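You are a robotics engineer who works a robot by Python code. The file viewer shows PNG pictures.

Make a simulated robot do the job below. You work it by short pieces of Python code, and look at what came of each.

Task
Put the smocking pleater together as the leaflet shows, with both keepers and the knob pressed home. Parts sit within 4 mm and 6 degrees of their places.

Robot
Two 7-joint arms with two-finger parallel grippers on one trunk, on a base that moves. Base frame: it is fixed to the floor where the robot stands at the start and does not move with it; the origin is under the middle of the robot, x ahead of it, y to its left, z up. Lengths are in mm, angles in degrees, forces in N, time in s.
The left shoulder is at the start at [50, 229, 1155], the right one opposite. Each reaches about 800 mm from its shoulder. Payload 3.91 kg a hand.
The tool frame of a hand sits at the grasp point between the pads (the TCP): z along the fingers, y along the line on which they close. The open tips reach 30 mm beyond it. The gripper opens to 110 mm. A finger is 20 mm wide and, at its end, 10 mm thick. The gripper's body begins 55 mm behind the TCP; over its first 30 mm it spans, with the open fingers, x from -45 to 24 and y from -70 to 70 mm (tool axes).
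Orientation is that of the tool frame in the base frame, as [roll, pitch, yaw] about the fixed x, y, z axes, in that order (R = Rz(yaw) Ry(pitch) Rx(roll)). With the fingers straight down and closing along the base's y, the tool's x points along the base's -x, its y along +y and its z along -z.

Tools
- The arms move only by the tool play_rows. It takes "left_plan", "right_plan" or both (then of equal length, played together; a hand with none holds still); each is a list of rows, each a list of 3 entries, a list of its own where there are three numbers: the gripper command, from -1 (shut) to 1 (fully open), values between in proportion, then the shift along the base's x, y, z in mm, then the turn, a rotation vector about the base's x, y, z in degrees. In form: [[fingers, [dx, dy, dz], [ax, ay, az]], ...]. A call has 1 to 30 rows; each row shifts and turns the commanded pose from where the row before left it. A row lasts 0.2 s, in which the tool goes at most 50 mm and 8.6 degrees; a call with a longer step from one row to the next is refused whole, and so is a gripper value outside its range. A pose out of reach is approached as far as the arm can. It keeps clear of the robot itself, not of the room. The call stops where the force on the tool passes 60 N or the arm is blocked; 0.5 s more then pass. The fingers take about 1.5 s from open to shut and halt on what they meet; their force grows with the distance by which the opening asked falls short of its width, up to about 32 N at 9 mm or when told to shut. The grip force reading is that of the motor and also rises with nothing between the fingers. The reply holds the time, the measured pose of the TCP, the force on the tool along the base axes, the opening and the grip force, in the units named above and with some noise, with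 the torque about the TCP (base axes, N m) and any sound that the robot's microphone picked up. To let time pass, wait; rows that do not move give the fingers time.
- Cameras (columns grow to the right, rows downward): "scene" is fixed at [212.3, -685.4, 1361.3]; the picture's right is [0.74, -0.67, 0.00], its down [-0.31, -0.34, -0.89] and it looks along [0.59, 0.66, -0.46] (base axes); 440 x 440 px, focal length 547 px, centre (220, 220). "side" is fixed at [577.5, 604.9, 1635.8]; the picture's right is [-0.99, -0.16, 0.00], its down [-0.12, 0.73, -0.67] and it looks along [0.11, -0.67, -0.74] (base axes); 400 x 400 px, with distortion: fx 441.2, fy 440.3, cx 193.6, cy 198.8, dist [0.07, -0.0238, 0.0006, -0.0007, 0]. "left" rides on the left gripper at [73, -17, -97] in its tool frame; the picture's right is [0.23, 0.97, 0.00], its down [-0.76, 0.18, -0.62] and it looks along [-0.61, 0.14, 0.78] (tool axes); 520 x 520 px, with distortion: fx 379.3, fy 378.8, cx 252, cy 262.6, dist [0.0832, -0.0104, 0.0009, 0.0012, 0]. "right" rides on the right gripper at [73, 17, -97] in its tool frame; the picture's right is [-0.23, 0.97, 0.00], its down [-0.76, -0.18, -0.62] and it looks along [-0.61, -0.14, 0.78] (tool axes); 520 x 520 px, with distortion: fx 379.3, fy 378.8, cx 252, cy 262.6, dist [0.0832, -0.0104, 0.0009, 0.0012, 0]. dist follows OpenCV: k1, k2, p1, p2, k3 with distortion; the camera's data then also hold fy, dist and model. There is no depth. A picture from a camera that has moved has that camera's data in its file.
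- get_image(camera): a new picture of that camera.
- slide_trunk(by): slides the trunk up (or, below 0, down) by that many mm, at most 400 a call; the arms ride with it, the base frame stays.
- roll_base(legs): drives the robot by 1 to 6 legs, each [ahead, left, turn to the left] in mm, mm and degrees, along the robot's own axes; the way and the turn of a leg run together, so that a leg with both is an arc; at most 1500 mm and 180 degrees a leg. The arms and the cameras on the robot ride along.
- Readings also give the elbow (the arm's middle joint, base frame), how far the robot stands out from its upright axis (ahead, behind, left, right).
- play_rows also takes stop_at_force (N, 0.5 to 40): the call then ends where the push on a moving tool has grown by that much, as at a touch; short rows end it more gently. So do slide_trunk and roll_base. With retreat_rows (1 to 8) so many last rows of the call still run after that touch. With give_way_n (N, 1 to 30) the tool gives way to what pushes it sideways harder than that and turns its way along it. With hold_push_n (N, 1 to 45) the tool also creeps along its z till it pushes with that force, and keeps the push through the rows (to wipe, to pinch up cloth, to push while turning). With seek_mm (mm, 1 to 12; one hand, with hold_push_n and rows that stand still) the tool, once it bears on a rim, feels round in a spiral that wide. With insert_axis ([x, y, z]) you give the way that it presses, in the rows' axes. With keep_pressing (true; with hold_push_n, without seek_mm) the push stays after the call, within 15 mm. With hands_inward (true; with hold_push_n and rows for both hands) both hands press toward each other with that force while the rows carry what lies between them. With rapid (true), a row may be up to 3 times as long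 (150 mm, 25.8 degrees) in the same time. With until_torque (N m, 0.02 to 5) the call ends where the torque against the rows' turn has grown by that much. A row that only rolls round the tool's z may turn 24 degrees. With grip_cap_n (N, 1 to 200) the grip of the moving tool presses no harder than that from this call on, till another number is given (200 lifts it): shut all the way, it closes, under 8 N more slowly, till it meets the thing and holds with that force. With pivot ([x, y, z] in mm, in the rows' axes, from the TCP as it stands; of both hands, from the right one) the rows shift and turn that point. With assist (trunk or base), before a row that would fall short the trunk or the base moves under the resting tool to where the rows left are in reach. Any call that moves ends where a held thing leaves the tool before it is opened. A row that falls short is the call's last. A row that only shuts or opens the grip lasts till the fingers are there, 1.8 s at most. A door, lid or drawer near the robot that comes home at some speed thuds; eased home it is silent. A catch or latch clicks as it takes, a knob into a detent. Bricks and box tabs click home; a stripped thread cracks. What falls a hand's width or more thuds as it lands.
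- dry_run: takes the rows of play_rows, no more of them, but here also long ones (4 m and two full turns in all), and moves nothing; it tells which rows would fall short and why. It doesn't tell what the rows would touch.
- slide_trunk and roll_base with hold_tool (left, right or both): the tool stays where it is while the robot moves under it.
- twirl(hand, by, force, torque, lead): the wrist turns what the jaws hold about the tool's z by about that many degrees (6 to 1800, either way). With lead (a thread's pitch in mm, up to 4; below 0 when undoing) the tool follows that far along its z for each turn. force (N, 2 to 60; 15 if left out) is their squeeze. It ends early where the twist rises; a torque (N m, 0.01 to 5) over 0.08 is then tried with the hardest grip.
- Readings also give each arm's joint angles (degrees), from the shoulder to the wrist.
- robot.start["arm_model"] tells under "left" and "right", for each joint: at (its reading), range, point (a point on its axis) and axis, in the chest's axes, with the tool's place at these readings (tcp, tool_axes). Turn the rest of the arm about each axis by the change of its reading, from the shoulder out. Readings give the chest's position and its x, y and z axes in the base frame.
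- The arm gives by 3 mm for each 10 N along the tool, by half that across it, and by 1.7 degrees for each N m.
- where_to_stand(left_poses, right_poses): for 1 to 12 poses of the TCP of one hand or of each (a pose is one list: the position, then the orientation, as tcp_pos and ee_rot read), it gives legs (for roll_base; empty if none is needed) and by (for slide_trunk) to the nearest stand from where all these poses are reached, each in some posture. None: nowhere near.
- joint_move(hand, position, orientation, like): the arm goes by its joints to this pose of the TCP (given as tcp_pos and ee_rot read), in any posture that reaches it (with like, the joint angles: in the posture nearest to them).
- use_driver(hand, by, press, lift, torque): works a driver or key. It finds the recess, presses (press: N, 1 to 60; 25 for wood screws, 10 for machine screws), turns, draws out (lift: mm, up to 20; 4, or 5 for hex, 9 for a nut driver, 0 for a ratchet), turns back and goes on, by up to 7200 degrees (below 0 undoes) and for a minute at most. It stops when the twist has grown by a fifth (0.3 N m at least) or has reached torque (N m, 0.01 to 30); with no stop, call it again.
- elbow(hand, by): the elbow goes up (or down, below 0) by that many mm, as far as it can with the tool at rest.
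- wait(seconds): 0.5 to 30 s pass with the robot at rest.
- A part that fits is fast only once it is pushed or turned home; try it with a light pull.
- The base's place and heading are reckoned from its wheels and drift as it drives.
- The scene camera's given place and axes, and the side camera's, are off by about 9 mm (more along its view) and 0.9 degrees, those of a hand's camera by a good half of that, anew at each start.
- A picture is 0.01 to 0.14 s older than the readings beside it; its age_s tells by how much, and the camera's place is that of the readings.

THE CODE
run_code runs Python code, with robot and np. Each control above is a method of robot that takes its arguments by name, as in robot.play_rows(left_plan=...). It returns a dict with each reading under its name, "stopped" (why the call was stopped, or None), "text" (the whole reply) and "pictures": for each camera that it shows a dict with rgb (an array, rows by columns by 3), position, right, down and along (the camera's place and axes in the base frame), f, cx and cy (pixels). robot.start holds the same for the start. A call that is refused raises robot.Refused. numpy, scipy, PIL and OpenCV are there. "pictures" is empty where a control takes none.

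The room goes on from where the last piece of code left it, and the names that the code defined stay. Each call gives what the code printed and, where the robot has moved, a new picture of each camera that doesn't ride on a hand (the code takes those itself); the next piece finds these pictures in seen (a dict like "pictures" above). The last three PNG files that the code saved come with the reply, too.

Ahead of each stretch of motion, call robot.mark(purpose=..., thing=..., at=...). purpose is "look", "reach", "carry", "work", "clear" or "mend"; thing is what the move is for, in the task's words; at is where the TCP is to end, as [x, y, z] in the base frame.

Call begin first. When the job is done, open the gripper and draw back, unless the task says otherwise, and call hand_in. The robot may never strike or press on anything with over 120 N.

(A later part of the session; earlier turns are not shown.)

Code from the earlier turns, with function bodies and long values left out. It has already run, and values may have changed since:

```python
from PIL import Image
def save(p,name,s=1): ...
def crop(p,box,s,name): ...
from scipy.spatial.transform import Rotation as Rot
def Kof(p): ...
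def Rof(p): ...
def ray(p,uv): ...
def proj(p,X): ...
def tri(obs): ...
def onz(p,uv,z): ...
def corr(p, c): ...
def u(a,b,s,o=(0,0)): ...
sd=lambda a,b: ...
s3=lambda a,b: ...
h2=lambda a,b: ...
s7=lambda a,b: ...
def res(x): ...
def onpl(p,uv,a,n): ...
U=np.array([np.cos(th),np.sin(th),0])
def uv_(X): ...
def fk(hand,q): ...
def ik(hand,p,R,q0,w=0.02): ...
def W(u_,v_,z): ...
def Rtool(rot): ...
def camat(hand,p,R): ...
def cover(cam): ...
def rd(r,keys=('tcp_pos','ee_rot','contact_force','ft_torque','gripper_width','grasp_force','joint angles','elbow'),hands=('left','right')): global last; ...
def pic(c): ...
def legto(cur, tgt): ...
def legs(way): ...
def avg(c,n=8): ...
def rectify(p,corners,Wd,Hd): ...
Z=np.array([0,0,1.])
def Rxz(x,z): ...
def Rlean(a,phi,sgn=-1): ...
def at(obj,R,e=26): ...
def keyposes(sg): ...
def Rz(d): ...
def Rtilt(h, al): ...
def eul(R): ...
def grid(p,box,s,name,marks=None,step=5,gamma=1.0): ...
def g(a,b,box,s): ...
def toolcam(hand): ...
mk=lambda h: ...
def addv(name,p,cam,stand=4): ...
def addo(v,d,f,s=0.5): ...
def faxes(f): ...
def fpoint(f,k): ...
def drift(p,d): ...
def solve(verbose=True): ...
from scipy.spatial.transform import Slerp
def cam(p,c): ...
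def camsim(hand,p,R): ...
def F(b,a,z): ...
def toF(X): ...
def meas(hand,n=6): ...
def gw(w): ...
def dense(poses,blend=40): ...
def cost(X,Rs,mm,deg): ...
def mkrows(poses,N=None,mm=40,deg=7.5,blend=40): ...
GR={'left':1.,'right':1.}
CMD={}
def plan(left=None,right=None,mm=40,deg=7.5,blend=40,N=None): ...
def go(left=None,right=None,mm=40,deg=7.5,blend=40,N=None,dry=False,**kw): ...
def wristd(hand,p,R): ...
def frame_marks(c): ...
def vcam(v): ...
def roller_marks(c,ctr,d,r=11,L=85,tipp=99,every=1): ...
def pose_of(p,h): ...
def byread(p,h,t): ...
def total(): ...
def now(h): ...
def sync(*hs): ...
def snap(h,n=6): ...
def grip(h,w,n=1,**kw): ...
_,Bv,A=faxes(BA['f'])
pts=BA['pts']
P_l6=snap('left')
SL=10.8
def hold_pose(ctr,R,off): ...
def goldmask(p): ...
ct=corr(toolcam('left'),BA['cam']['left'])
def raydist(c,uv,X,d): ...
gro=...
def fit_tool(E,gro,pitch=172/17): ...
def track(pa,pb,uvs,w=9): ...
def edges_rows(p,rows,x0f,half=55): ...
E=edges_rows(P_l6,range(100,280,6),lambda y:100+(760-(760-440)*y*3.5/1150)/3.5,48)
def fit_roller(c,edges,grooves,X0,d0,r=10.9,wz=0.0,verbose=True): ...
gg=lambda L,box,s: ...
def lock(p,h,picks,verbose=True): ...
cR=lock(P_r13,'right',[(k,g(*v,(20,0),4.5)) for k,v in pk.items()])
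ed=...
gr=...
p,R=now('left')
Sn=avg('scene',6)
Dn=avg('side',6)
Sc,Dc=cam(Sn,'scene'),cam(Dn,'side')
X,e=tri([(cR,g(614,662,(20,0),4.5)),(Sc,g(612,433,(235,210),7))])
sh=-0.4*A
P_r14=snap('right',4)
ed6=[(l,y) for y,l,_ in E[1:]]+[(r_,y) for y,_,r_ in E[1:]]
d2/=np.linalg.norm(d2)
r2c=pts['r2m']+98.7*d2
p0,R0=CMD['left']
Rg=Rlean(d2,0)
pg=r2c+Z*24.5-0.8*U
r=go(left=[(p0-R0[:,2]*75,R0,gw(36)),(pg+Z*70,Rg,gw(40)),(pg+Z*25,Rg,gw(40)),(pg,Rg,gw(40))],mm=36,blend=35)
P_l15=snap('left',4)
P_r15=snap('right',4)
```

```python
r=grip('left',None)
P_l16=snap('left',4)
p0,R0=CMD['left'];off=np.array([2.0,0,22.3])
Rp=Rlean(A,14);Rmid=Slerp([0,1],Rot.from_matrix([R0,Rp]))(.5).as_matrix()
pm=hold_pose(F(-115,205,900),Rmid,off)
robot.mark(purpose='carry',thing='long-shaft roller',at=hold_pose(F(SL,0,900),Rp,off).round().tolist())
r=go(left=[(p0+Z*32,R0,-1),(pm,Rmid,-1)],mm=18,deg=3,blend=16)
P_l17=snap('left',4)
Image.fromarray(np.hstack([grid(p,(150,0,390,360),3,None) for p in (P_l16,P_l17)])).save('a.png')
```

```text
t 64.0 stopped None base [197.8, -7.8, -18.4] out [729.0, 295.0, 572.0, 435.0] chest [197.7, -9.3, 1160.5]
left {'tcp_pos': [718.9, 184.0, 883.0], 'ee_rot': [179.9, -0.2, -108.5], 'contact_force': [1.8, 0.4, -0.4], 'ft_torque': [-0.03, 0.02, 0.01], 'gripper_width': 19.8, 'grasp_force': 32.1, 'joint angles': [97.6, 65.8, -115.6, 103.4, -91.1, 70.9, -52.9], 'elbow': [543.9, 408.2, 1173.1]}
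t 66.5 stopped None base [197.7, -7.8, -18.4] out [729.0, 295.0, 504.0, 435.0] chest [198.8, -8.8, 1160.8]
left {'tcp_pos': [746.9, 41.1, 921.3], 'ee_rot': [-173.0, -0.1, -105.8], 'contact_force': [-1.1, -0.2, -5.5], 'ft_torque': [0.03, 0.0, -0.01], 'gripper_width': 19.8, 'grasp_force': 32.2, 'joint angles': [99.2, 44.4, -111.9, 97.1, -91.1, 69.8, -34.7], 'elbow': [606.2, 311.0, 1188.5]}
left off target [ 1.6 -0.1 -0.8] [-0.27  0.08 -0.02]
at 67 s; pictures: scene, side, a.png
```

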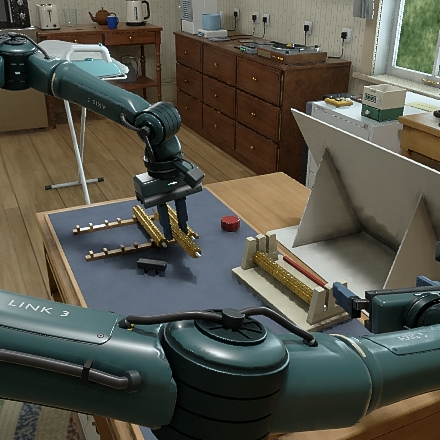

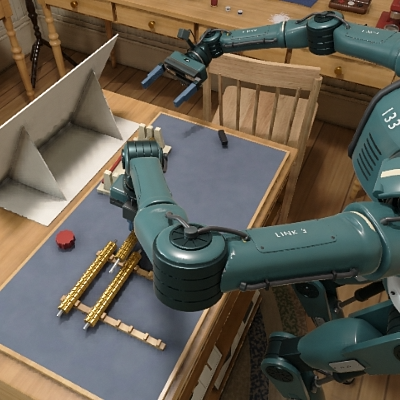

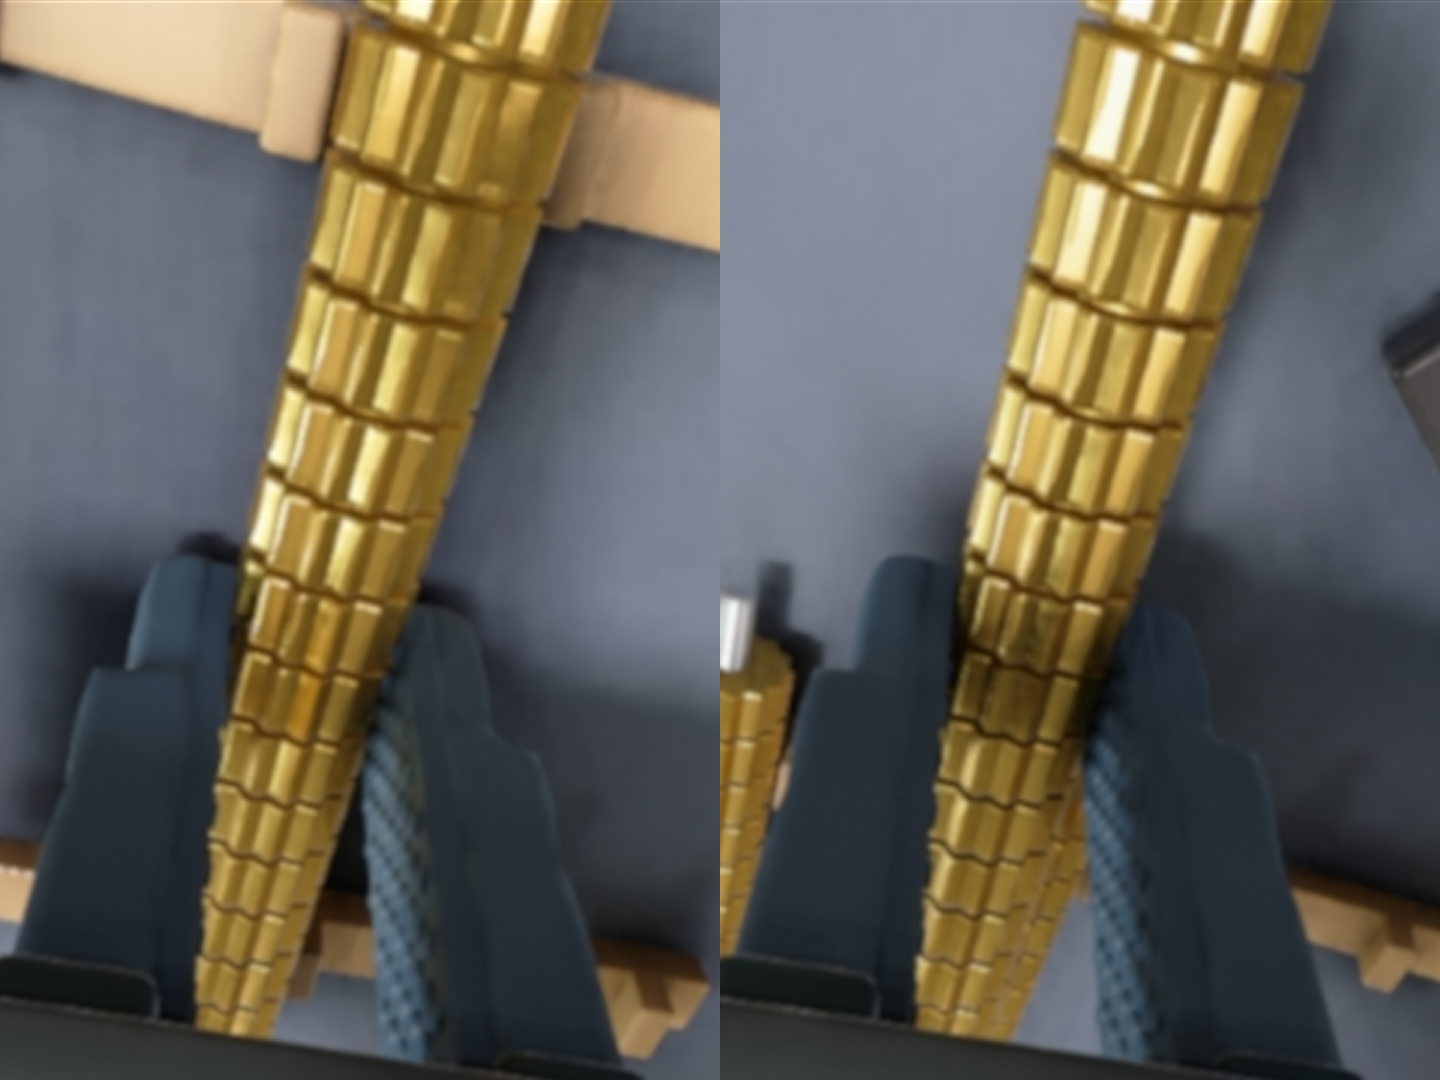

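```python
off=np.array([1.2,-.4,22]);sync('left')
ph=hold_pose(F(SL,0,930),Rp,off);print(wristd('left',ph,Rp),wristd('left',ph-Z*35,Rp))
r=go(left=[(hold_pose(F(-62,100,932),Rp,off),Rp,-1),(hold_pose(F(-10,25,936),Rp,off),Rp,-1),(ph,Rp,-1)],mm=18,deg=3,blend=25)
P_l18=snap('left',4);P_r18=snap('right',4);Sn=avg('scene',6);Dn=avg('side',6)
REF=(P_r15,[(k,g(*v,(20,0),4.5)) for k,v in dict(tNRo=(595,922),tFRo=(998,717),fNRo=(699,1213),fFRo=(1142,985),pNR=(613,1299),pFR=(1259,958),pNL=(342,601),pFL=(791,381),fFLi=(747,444),fNLi=(429,597),tFLi=(586,179)).items()])
def autolock(p):
    q,er=track(REF[0],p,[uv for _,uv in REF[1]],6);ok=(er<9)&(np.linalg.norm(q-[uv for _,uv in REF[1]],axis=1)<6)
    print('tracked',ok.sum(),(q-[uv for _,uv in REF[1]])[ok].mean(0));return lock(p,'right',[(k,v) for (k,_),v,o in zip(REF[1],q,ok) if o])
cR=autolock(P_r18)
p,R=now('left');Xw=p+R@off;dw=-R[:,0];print(toF(Xw))
grid(P_r18,(50,0,250,250),5.5,'b.png',roller_marks(cR,Xw,dw,L=86,every=17.2)+[proj(cR,[F(SL,-99,z) for z in(875,945)])])
o2=grid(Sn,(290,250,345,305),14,None,[proj(cam(Sn,'scene'),Xw-99*dw)]+frame_marks(cam(Sn,'scene')));o3=grid(Dn,(95,145,150,200),14,None,[proj(cam(Dn,'side'),Xw+119.5*dw)]+frame_marks(cam(Dn,'side')))
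Image.fromarray(np.hstack([o2,o3])).save('a.png')
Image.fromarray(np.hstack([grid(p,(150,0,390,360),2,None) for p in (P_l17,P_l18)])).save('c.png')
```

```text
587.1662316073395 589.705662831132
t 70.0 stopped None base [197.7, -7.8, -18.4] out [729.0, 295.0, 295.0, 435.0] chest [198.7, -8.9, 1160.8]
left {'tcp_pos': [817.5, -185.6, 951.1], 'ee_rot': [-165.8, -0.1, -102.9], 'contact_force': [-0.1, -0.6, -4.9], 'ft_torque': [-0.01, 0.04, -0.03], 'gripper_width': 19.8, 'grasp_force': 31.7, 'joint angles': [92.5, -0.5, -103.7, 41.6, -88.6, 73.3, -41.1], 'elbow': [605.9, 72.5, 1167.2]}
left off target [-1.7  1.2 -0.1] [-0.14 -0.17 -0.05]
tracked 8 [-0.48 -0.11]
lock [-0.01  0.08 -0.19 -0.03  0.05  0.03] rms px 0.72
[  8.99   0.73 929.87]
at 70 s; pictures: scene, side, b.png, a.png, c.png
```

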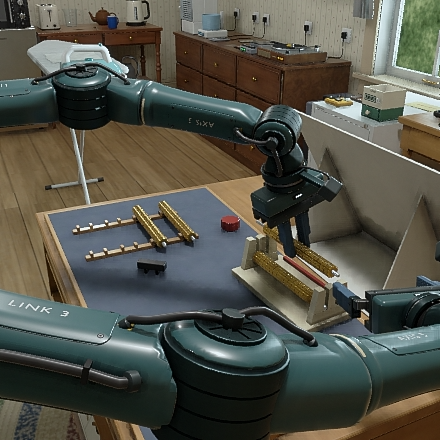

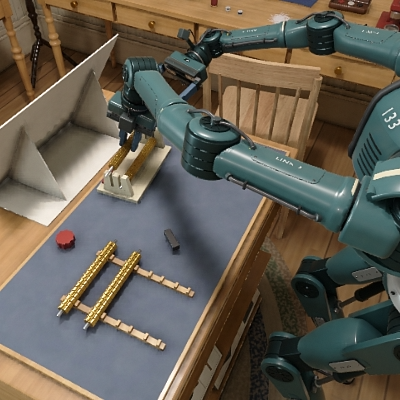

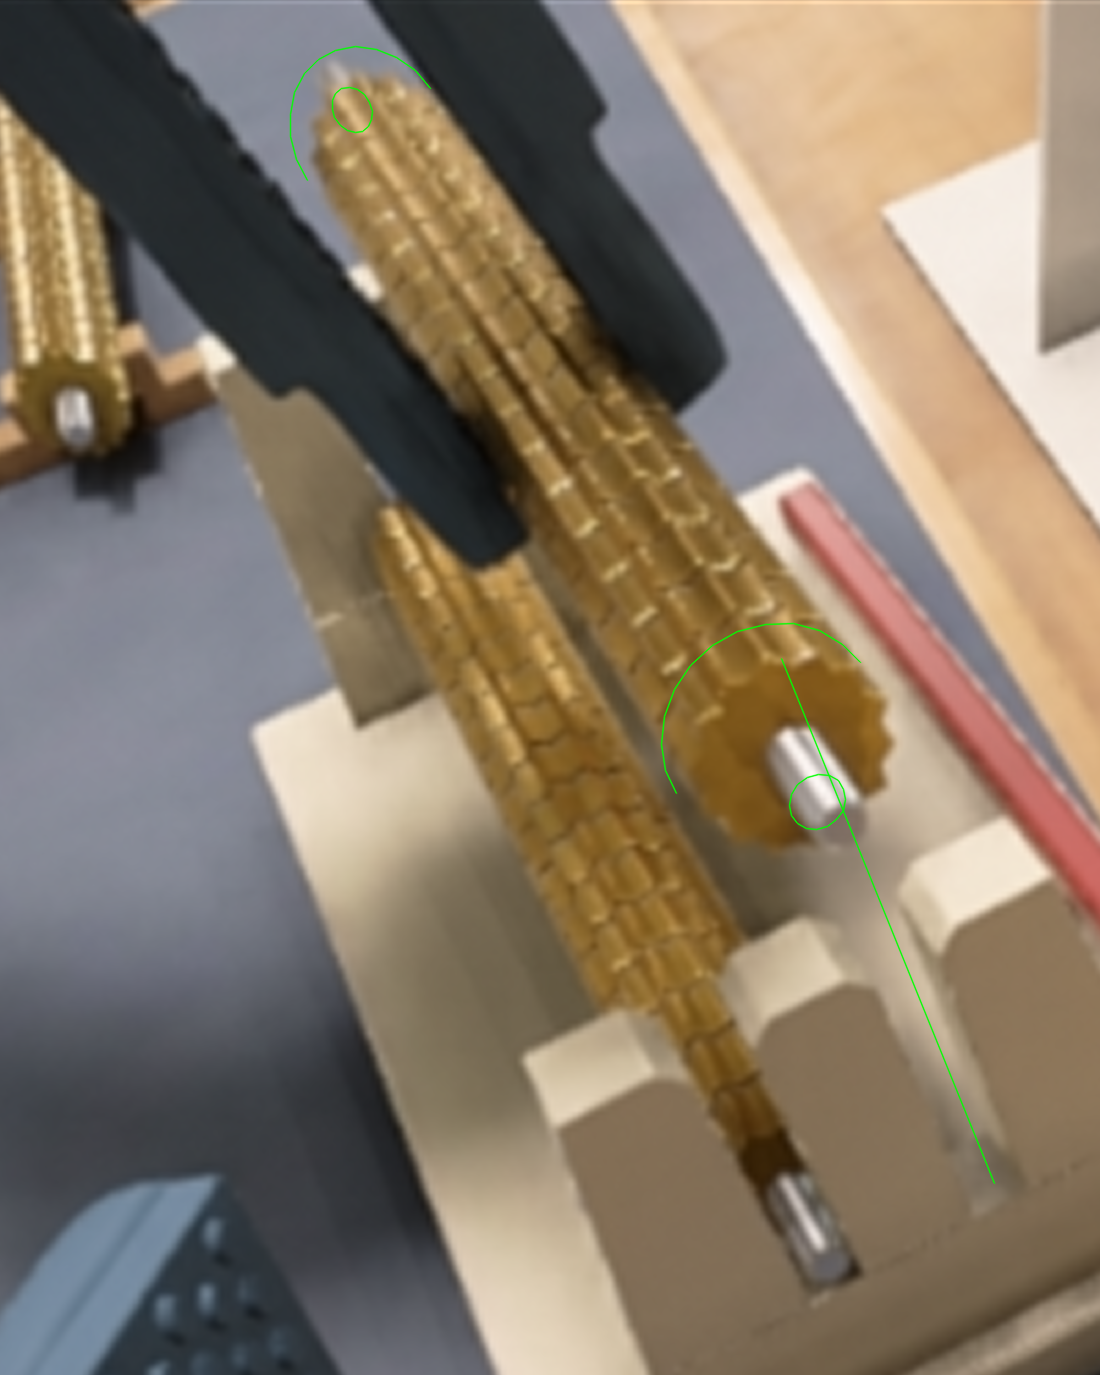

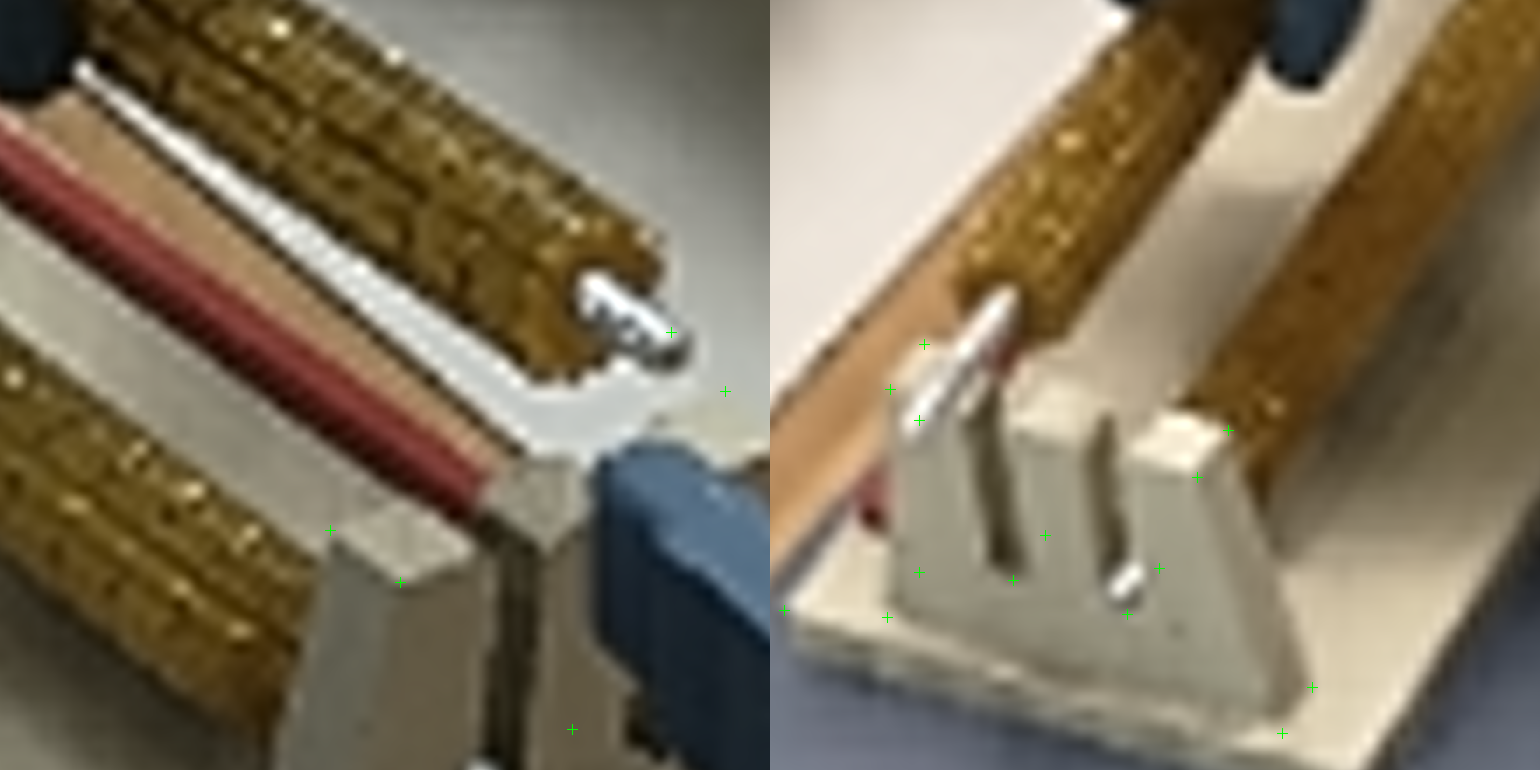

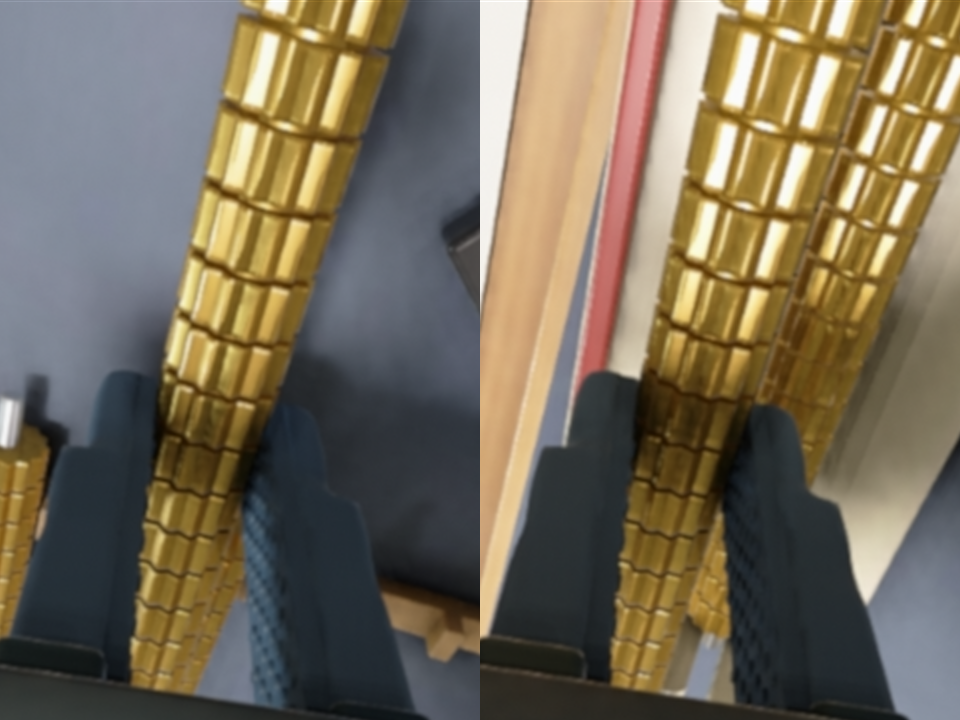

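```python
Sc,Dc=cam(Sn,'scene'),cam(Dn,'side')
gb=lambda a,b:g(a,b,(50,0),5.5)
X,e=tri([(cR,gb(839,826)),(Sc,g(673,350,(290,250),14))]);print('right tip',toF(X),e)
X,e=tri([(cR,gb(790,752)),(Sc,g(588,292,(290,250),14))]);print('right face',toF(X),e)
for z in(926,928,930): print(z,'left tip',toF(onz(Dc,g(911-770,425,(95,145),14),z)),'far end',toF(onz(cR,gb(381,141),z)),'face',toF(onz(cR,gb(790,752),z)))
print('seated roller tip',toF(onz(cR,gb(829,1266),875.3)))
```

```text
right tip [ 10.03 -97.86 926.81] [0.4, 0.4]
right face [ 10.09 -83.96 926.9 ] [0.3, 0.3]
926 left tip [ 11.88 118.63 926.  ] far end [ 10.76  96.25 926.  ] face [ 10.17 -83.1  926.  ]
928 left tip [ 10.67 120.33 928.  ] far end [ 10.38  90.27 928.  ] face [  9.81 -86.14 928.  ]
930 left tip [  9.46 122.04 930.  ] far end [ 10.01  84.29 930.  ] face [  9.44 -89.19 930.  ]
seated roller tip [-10.55 -98.89 875.3 ]
at 70 s; pictures: none, as the robot has not moved
```

```python
sh=-0.8*A+0.6*Bv
r=robot.play_rows(left_plan=[[-1,[sh[0],sh[1],-4],[0,0,0]]]+[[-1,[0,0,-5],[0,0,0]]]*4+[[-1,[0,0,-2],[0,0,0]]]*2,stop_at_force=4.5);rd(r,hands=('left',))
print(toF(now('left')[0]+now('left')[1]@off))
P_r19=snap('right',4);grid(P_r19,(50,0,250,250),5,'b.png')
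```

```text
t 71.8 stopped None base [197.7, -7.8, -18.4] out [729.0, 295.0, 295.0, 435.0] chest [198.7, -9.0, 1160.8]
left {'tcp_pos': [818.7, -186.2, 922.3], 'ee_rot': [-165.8, -0.1, -103.0], 'contact_force': [-1.1, -0.6, -4.4], 'ft_torque': [0.03, 0.03, -0.03], 'gripper_width': 19.8, 'grasp_force': 31.5, 'joint angles': [89.5, -1.6, -104.5, 39.4, -89.6, 70.8, -41.7], 'elbow': [604.2, 69.1, 1153.8]}
[ 10.29   0.4  901.07]
at 72 s; pictures: scene, side, b.png
```

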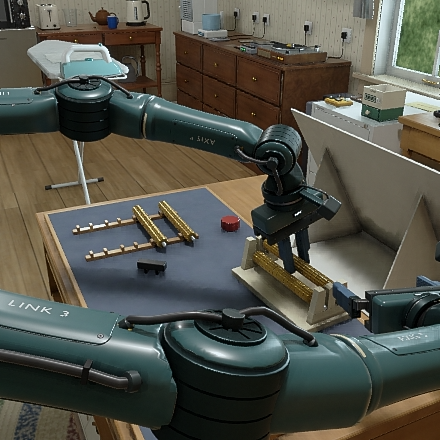

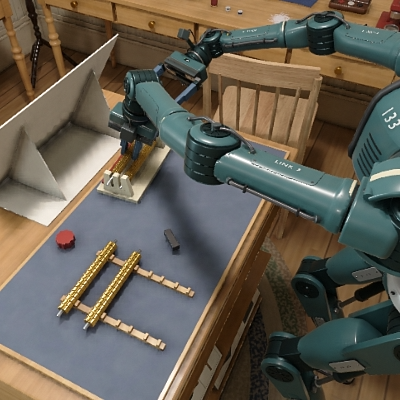

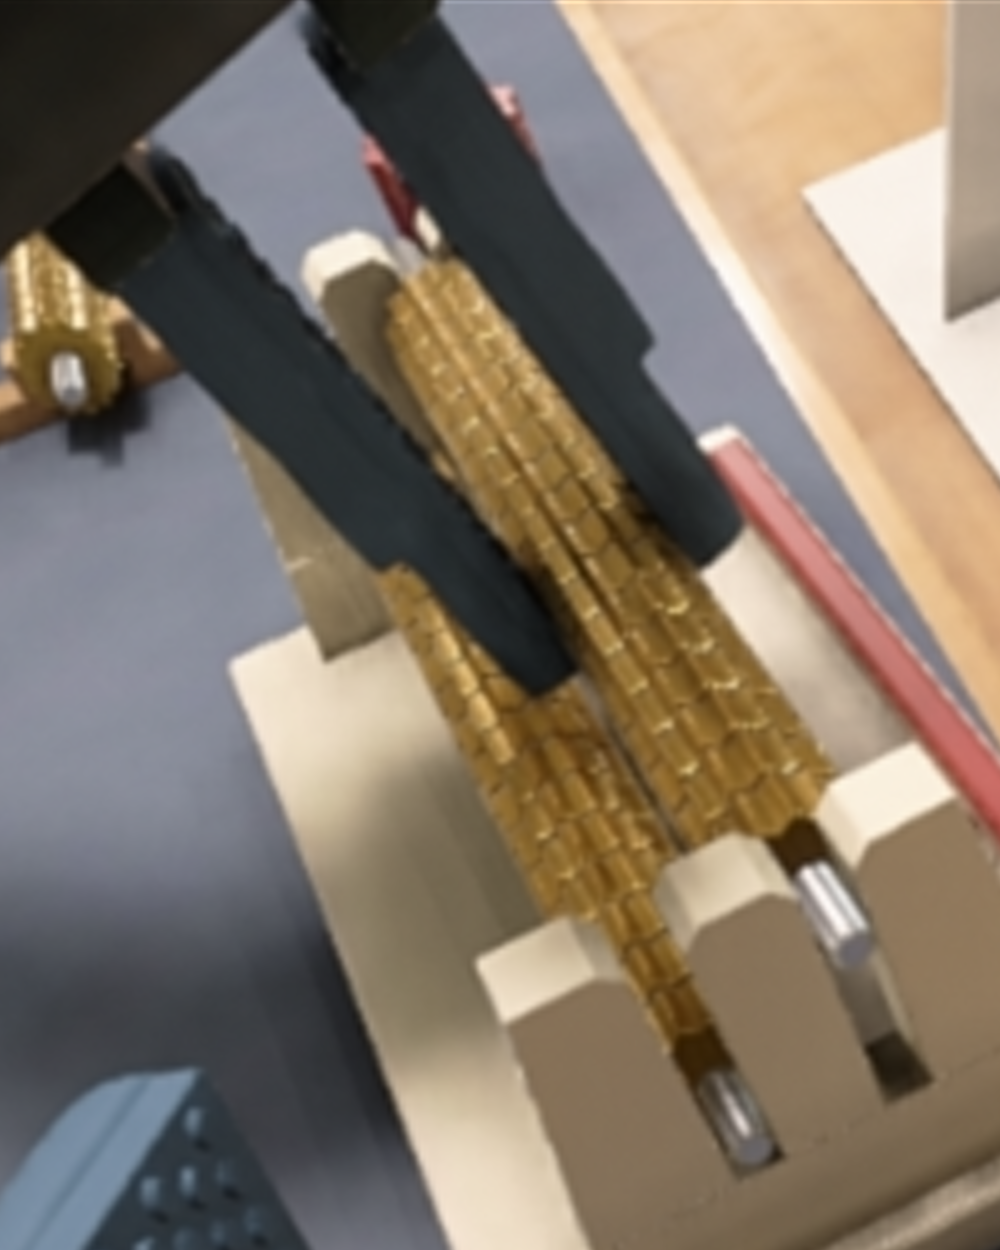

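```python
robot.mark(purpose='clear',thing='long-shaft roller',at=(now('left')[0]+Z*60).round().tolist())
r=grip('left',28)
P_r20=snap('right',4);P_l20=snap('left',4);grid(P_r20,(50,0,300,290),4.5,'b.png');grid(P_l20,(100,0,420,360),3,'a.png')
```

```text
t 72.6 stopped None base [197.8, -7.8, -18.4] out [729.0, 295.0, 295.0, 435.0] chest [198.5, -9.4, 1159.0]
left {'tcp_pos': [820.1, -185.7, 921.4], 'ee_rot': [-165.9, -0.1, -102.5], 'contact_force': [0.9, -0.6, 1.3], 'ft_torque': [0.01, 0.05, -0.01], 'gripper_width': 27.6, 'grasp_force': 0.0, 'joint angles': [89.5, -1.8, -104.5, 39.0, -89.5, 70.9, -41.4], 'elbow': [602.4, 66.3, 1152.1]}
at 73 s; pictures: scene, side, b.png, a.png
```

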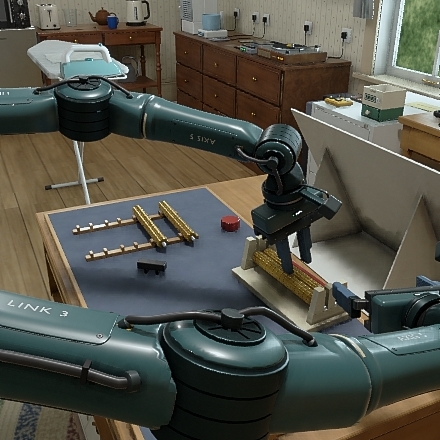

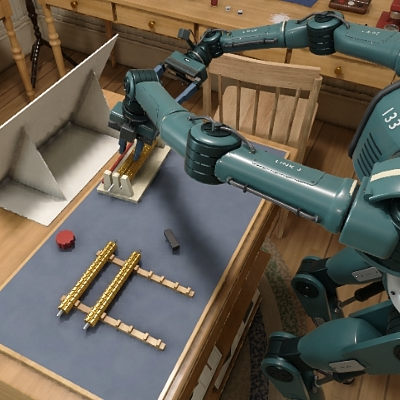

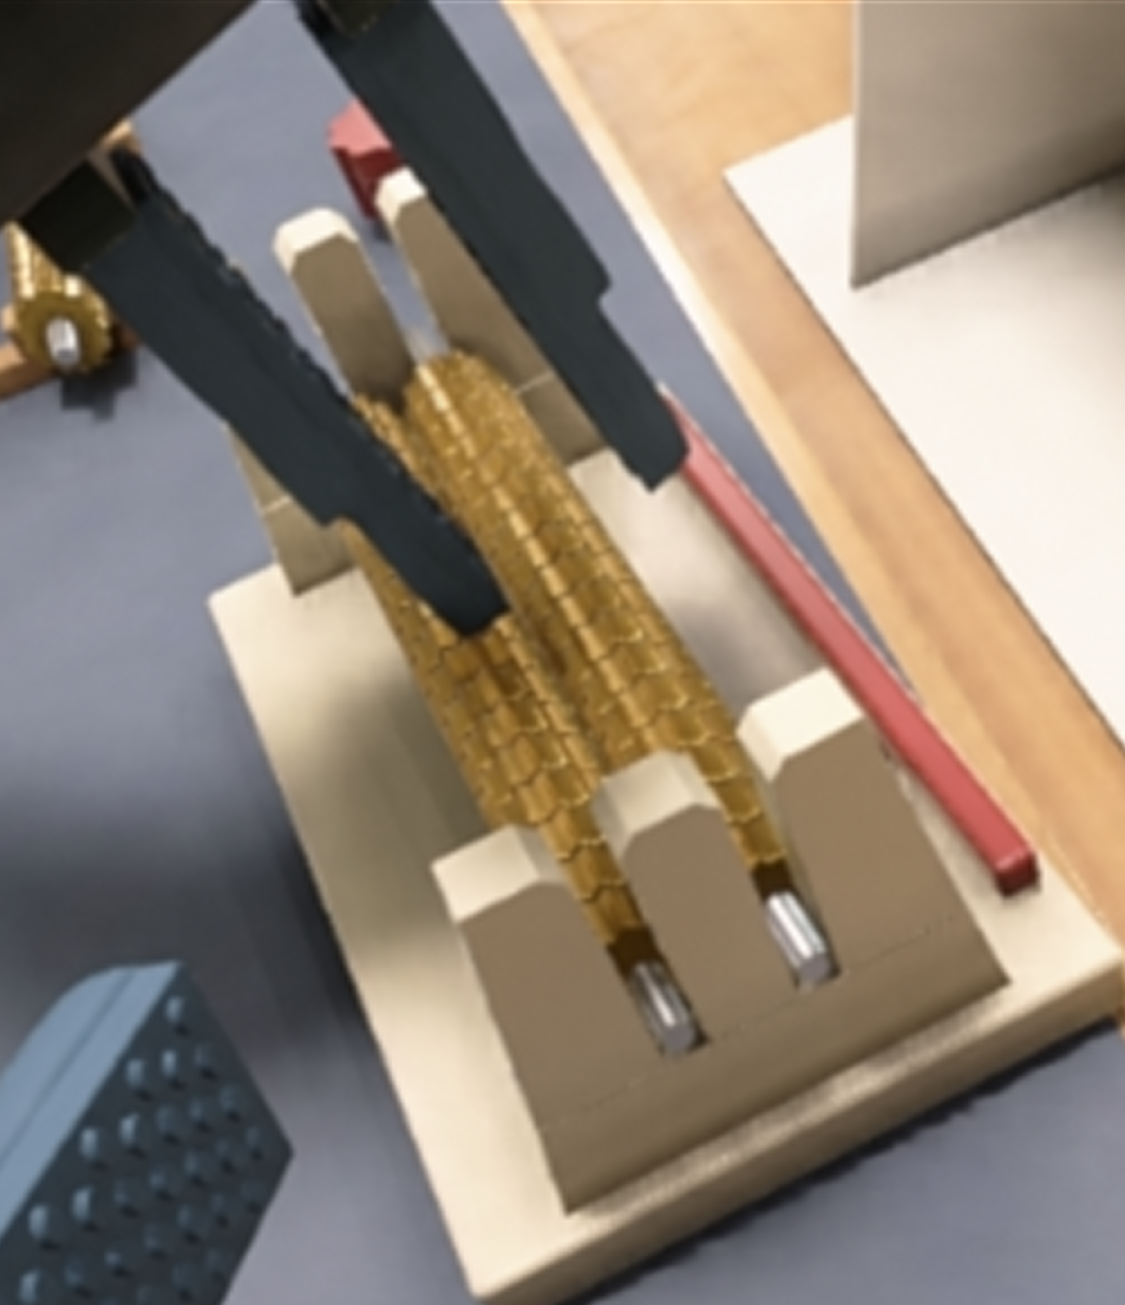

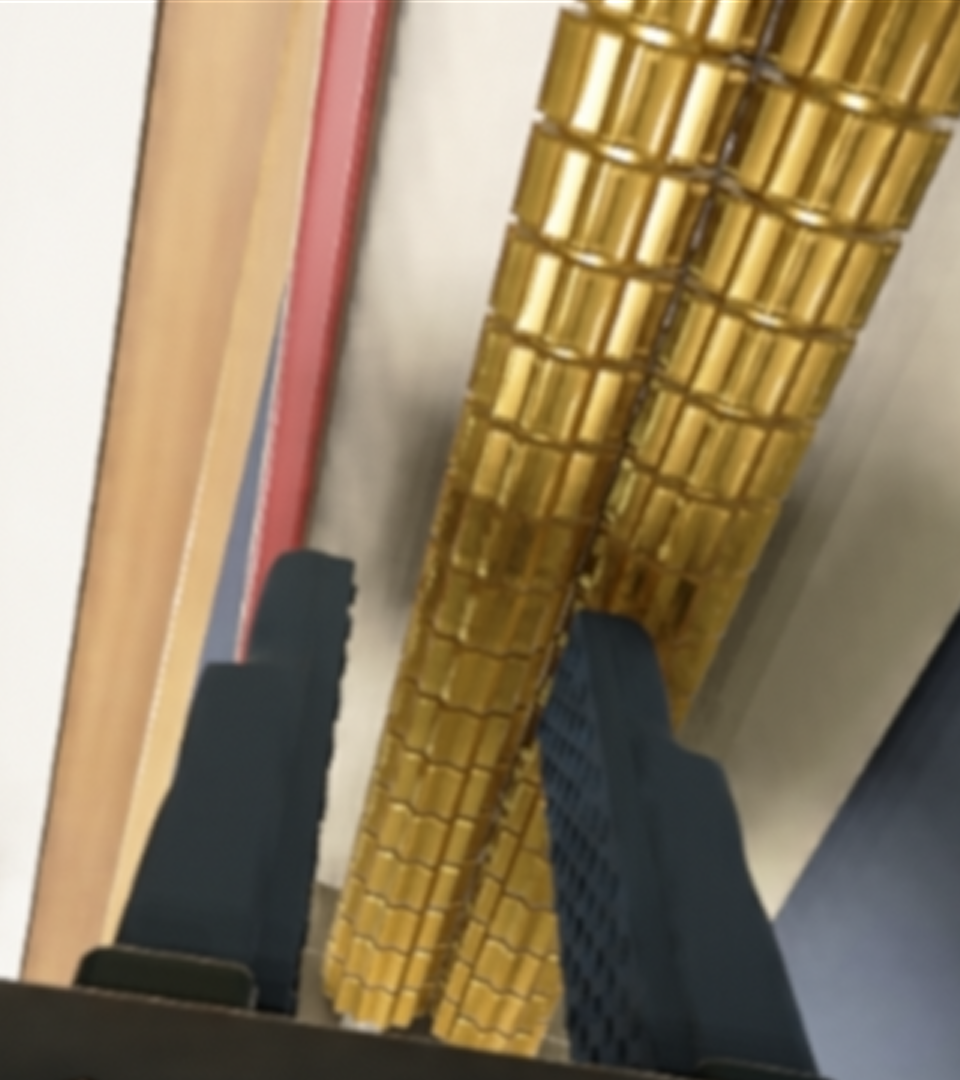

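```python
d3=pts['r3p']-pts['r3m'];d3[2]=0;d3/=np.linalg.norm(d3);r3c=pts['r3m']+99*d3-0.8*U;r3c[2]=859.5;print(r3c,np.degrees(np.arctan2(d3[0],d3[1])))
sync('left');p0,R0=CMD['left']
Rg=Rlean(d3,0);pg=r3c+Z*24
robot.mark(purpose='reach',thing='second plain roller',at=pg.round().tolist())
r=go(left=[(p0-R0[:,2]*55,R0,gw(34)),(pg+Z*75,Rg,gw(40)),(pg+Z*25,Rg,gw(40)),(pg,Rg,gw(40))],mm=36,blend=25)
P_l21=snap('left',4);P_r21=snap('right',4)
grid(P_l21,(100,0,420,360),3.5,'a.png',roller_marks(cam(P_l21,'left'),r3c,d3,L=86));grid(P_r21,(20,0,320,300),4,'b.png')
```

```text
[776.61 162.97 859.5 ] 18.544041858284324
t 76.1 stopped None base [197.7, -7.8, -18.4] out [729.0, 295.0, 545.0, 435.0] chest [198.6, -9.5, 1158.7]
left {'tcp_pos': [775.9, 163.3, 884.0], 'ee_rot': [-179.8, -0.1, -109.0], 'contact_force': [0.6, 0.1, 0.3], 'ft_torque': [0.0, -0.01, 0.0], 'gripper_width': 39.6, 'grasp_force': 0.1, 'joint angles': [93.5, 56.7, -110.6, 88.5, -87.5, 72.2, -59.4], 'elbow': [573.4, 368.2, 1166.9]}
left off target [-0.7  0.3  0.5] [-0.16 -0.16 -0.46]
at 76 s; pictures: scene, side, a.png, b.png
```

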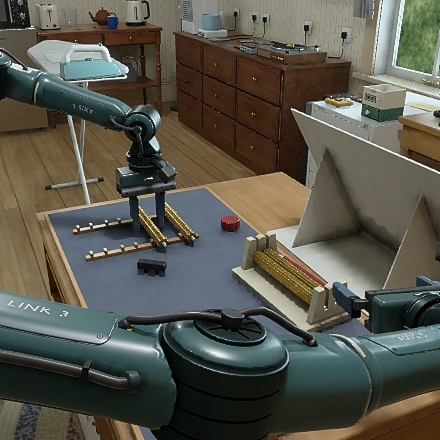

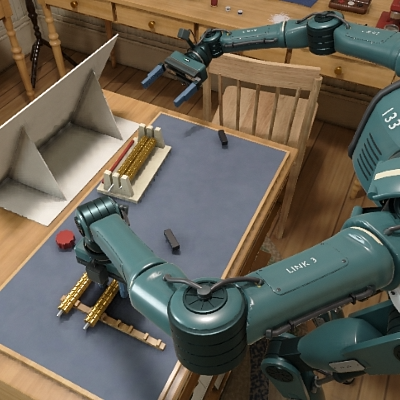

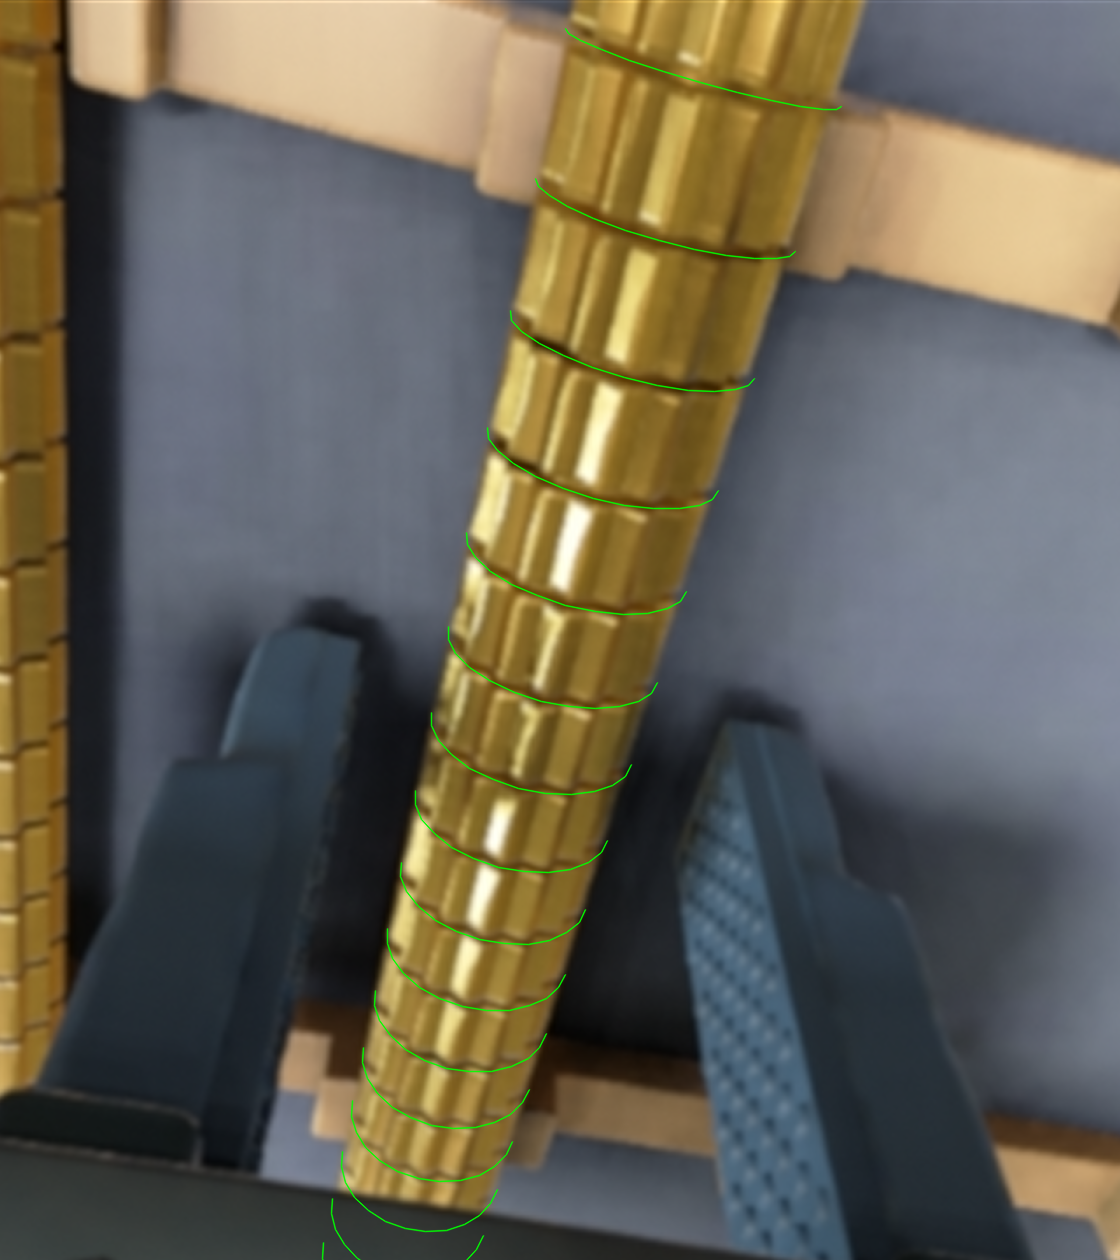

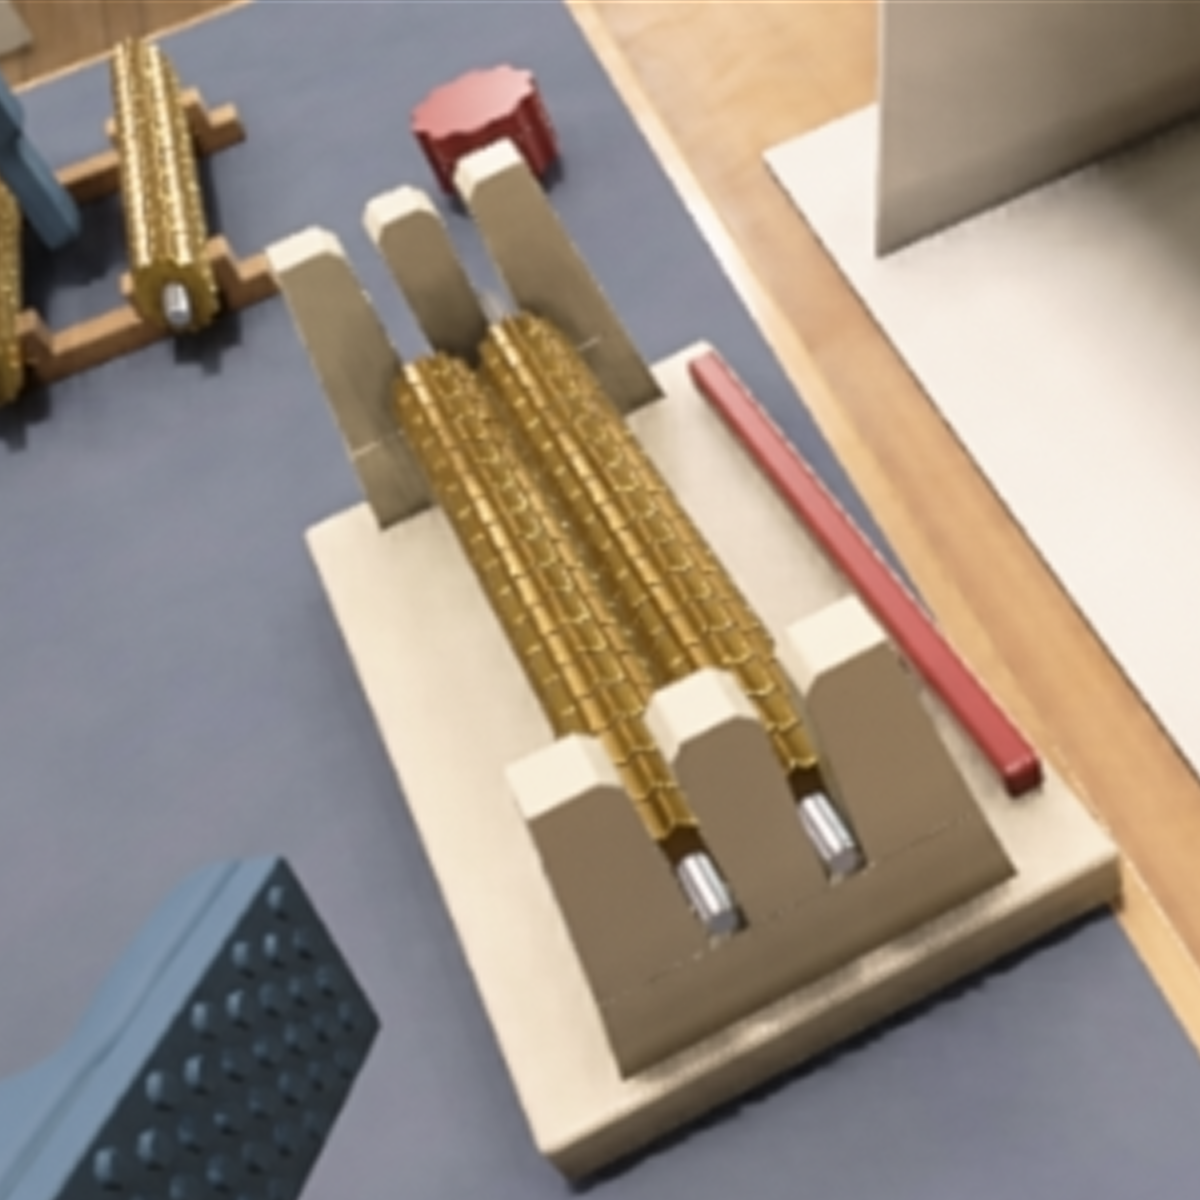

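```python
r=robot.play_rows(left_plan=[[gw(30),[0,0,-1.5],[0,0,0]],[-1,[0,0,0],[0,0,0]]]);rd(r,hands=('left',));GR['left']=-1
P_l22=snap('left',4)
assert 18.5<last['left_gripper_width']<21 and last['left_grasp_force']>28
sync('left');p0,R0=CMD['left'];off=np.array([0.3,-.4,23.5])
Rp=Rlean(A,14);Rmid=Slerp([0,1],Rot.from_matrix([R0,Rp]))(.6).as_matrix()
ph=hold_pose(F(SL,0,928),Rp,off)
robot.mark(purpose='carry',thing='second plain roller',at=hold_pose(F(SL,0,898),Rp,off).round().tolist())
r=go(left=[(p0+Z*32,R0,-1),(hold_pose(F(-62,150,930),Rmid,off),Rmid,-1),(hold_pose(F(-5,25,936),Rp,off),Rp,-1),(ph,Rp,-1)],mm=19,deg=3,blend=25)
def hover_view():
    global P_lh,P_rh,Sn,Dn,cR,Sc,Dc
    P_lh=snap('left',4);P_rh=snap('right',4);Sn=avg('scene',6);Dn=avg('side',6);cR=autolock(P_rh);Sc,Dc=cam(Sn,'scene'),cam(Dn,'side')
    p,R=now('left');Xw=p+R@off;dw=-R[:,0];print('by the hand',toF(Xw))
    grid(P_rh,(50,0,250,250),5.5,'b.png',roller_marks(cR,Xw,dw,L=86,every=17.2)+[proj(cR,[F(s*SL,-99,z) for z in(875,945)]) for s in(-1,1)])
    o2=grid(Sn,(290,250,345,305),14,None,[proj(Sc,Xw-99*dw)]);o3=grid(Dn,(95,145,150,200),14,None,[proj(Dc,Xw+99*dw)])
    Image.fromarray(np.hstack([o2,o3])).save('a.png')
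hover_view()
Image.fromarray(np.hstack([grid(p,(150,0,390,360),2,None) for p in (P_l18,P_l22,P_lh)])).save('c.png')
```

```text
t 77.0 stopped None base [197.8, -7.8, -18.4] out [729.0, 295.0, 545.0, 435.0] chest [198.7, -9.5, 1158.7]
left {'tcp_pos': [776.2, 163.5, 884.5], 'ee_rot': [-179.7, -0.1, -108.5], 'contact_force': [0.1, -0.6, 1.1], 'ft_torque': [-0.04, 0.01, 0.02], 'gripper_width': 19.7, 'grasp_force': 31.9, 'joint angles': [93.4, 56.7, -110.6, 88.4, -87.6, 72.0, -58.9], 'elbow': [573.4, 368.2, 1166.9]}
t 81.9 stopped None base [197.8, -7.8, -18.4] out [729.0, 295.0, 295.0, 436.0] chest [197.5, -9.4, 1158.4]
left {'tcp_pos': [818.4, -191.0, 950.4], 'ee_rot': [-166.3, 0.1, -103.1], 'contact_force': [0.4, -0.2, -4.5], 'ft_torque': [0.02, 0.0, -0.04], 'gripper_width': 19.7, 'grasp_force': 32.4, 'joint angles': [92.2, -2.1, -103.3, 39.0, -88.3, 74.1, -42.4], 'elbow': [601.0, 65.1, 1166.4]}
left off target [-0.2 -3.4 -0.3] [ 0.16  0.27 -0.25]
tracked 7 [-0.53 -0.24]
lock [-0.03 -0.08 -0.18 -0.01  0.07 -0.07] rms px 0.5
by the hand [ 11.24  -3.38 927.66]
at 82 s; pictures: scene, side, b.png, a.png, c.png
```

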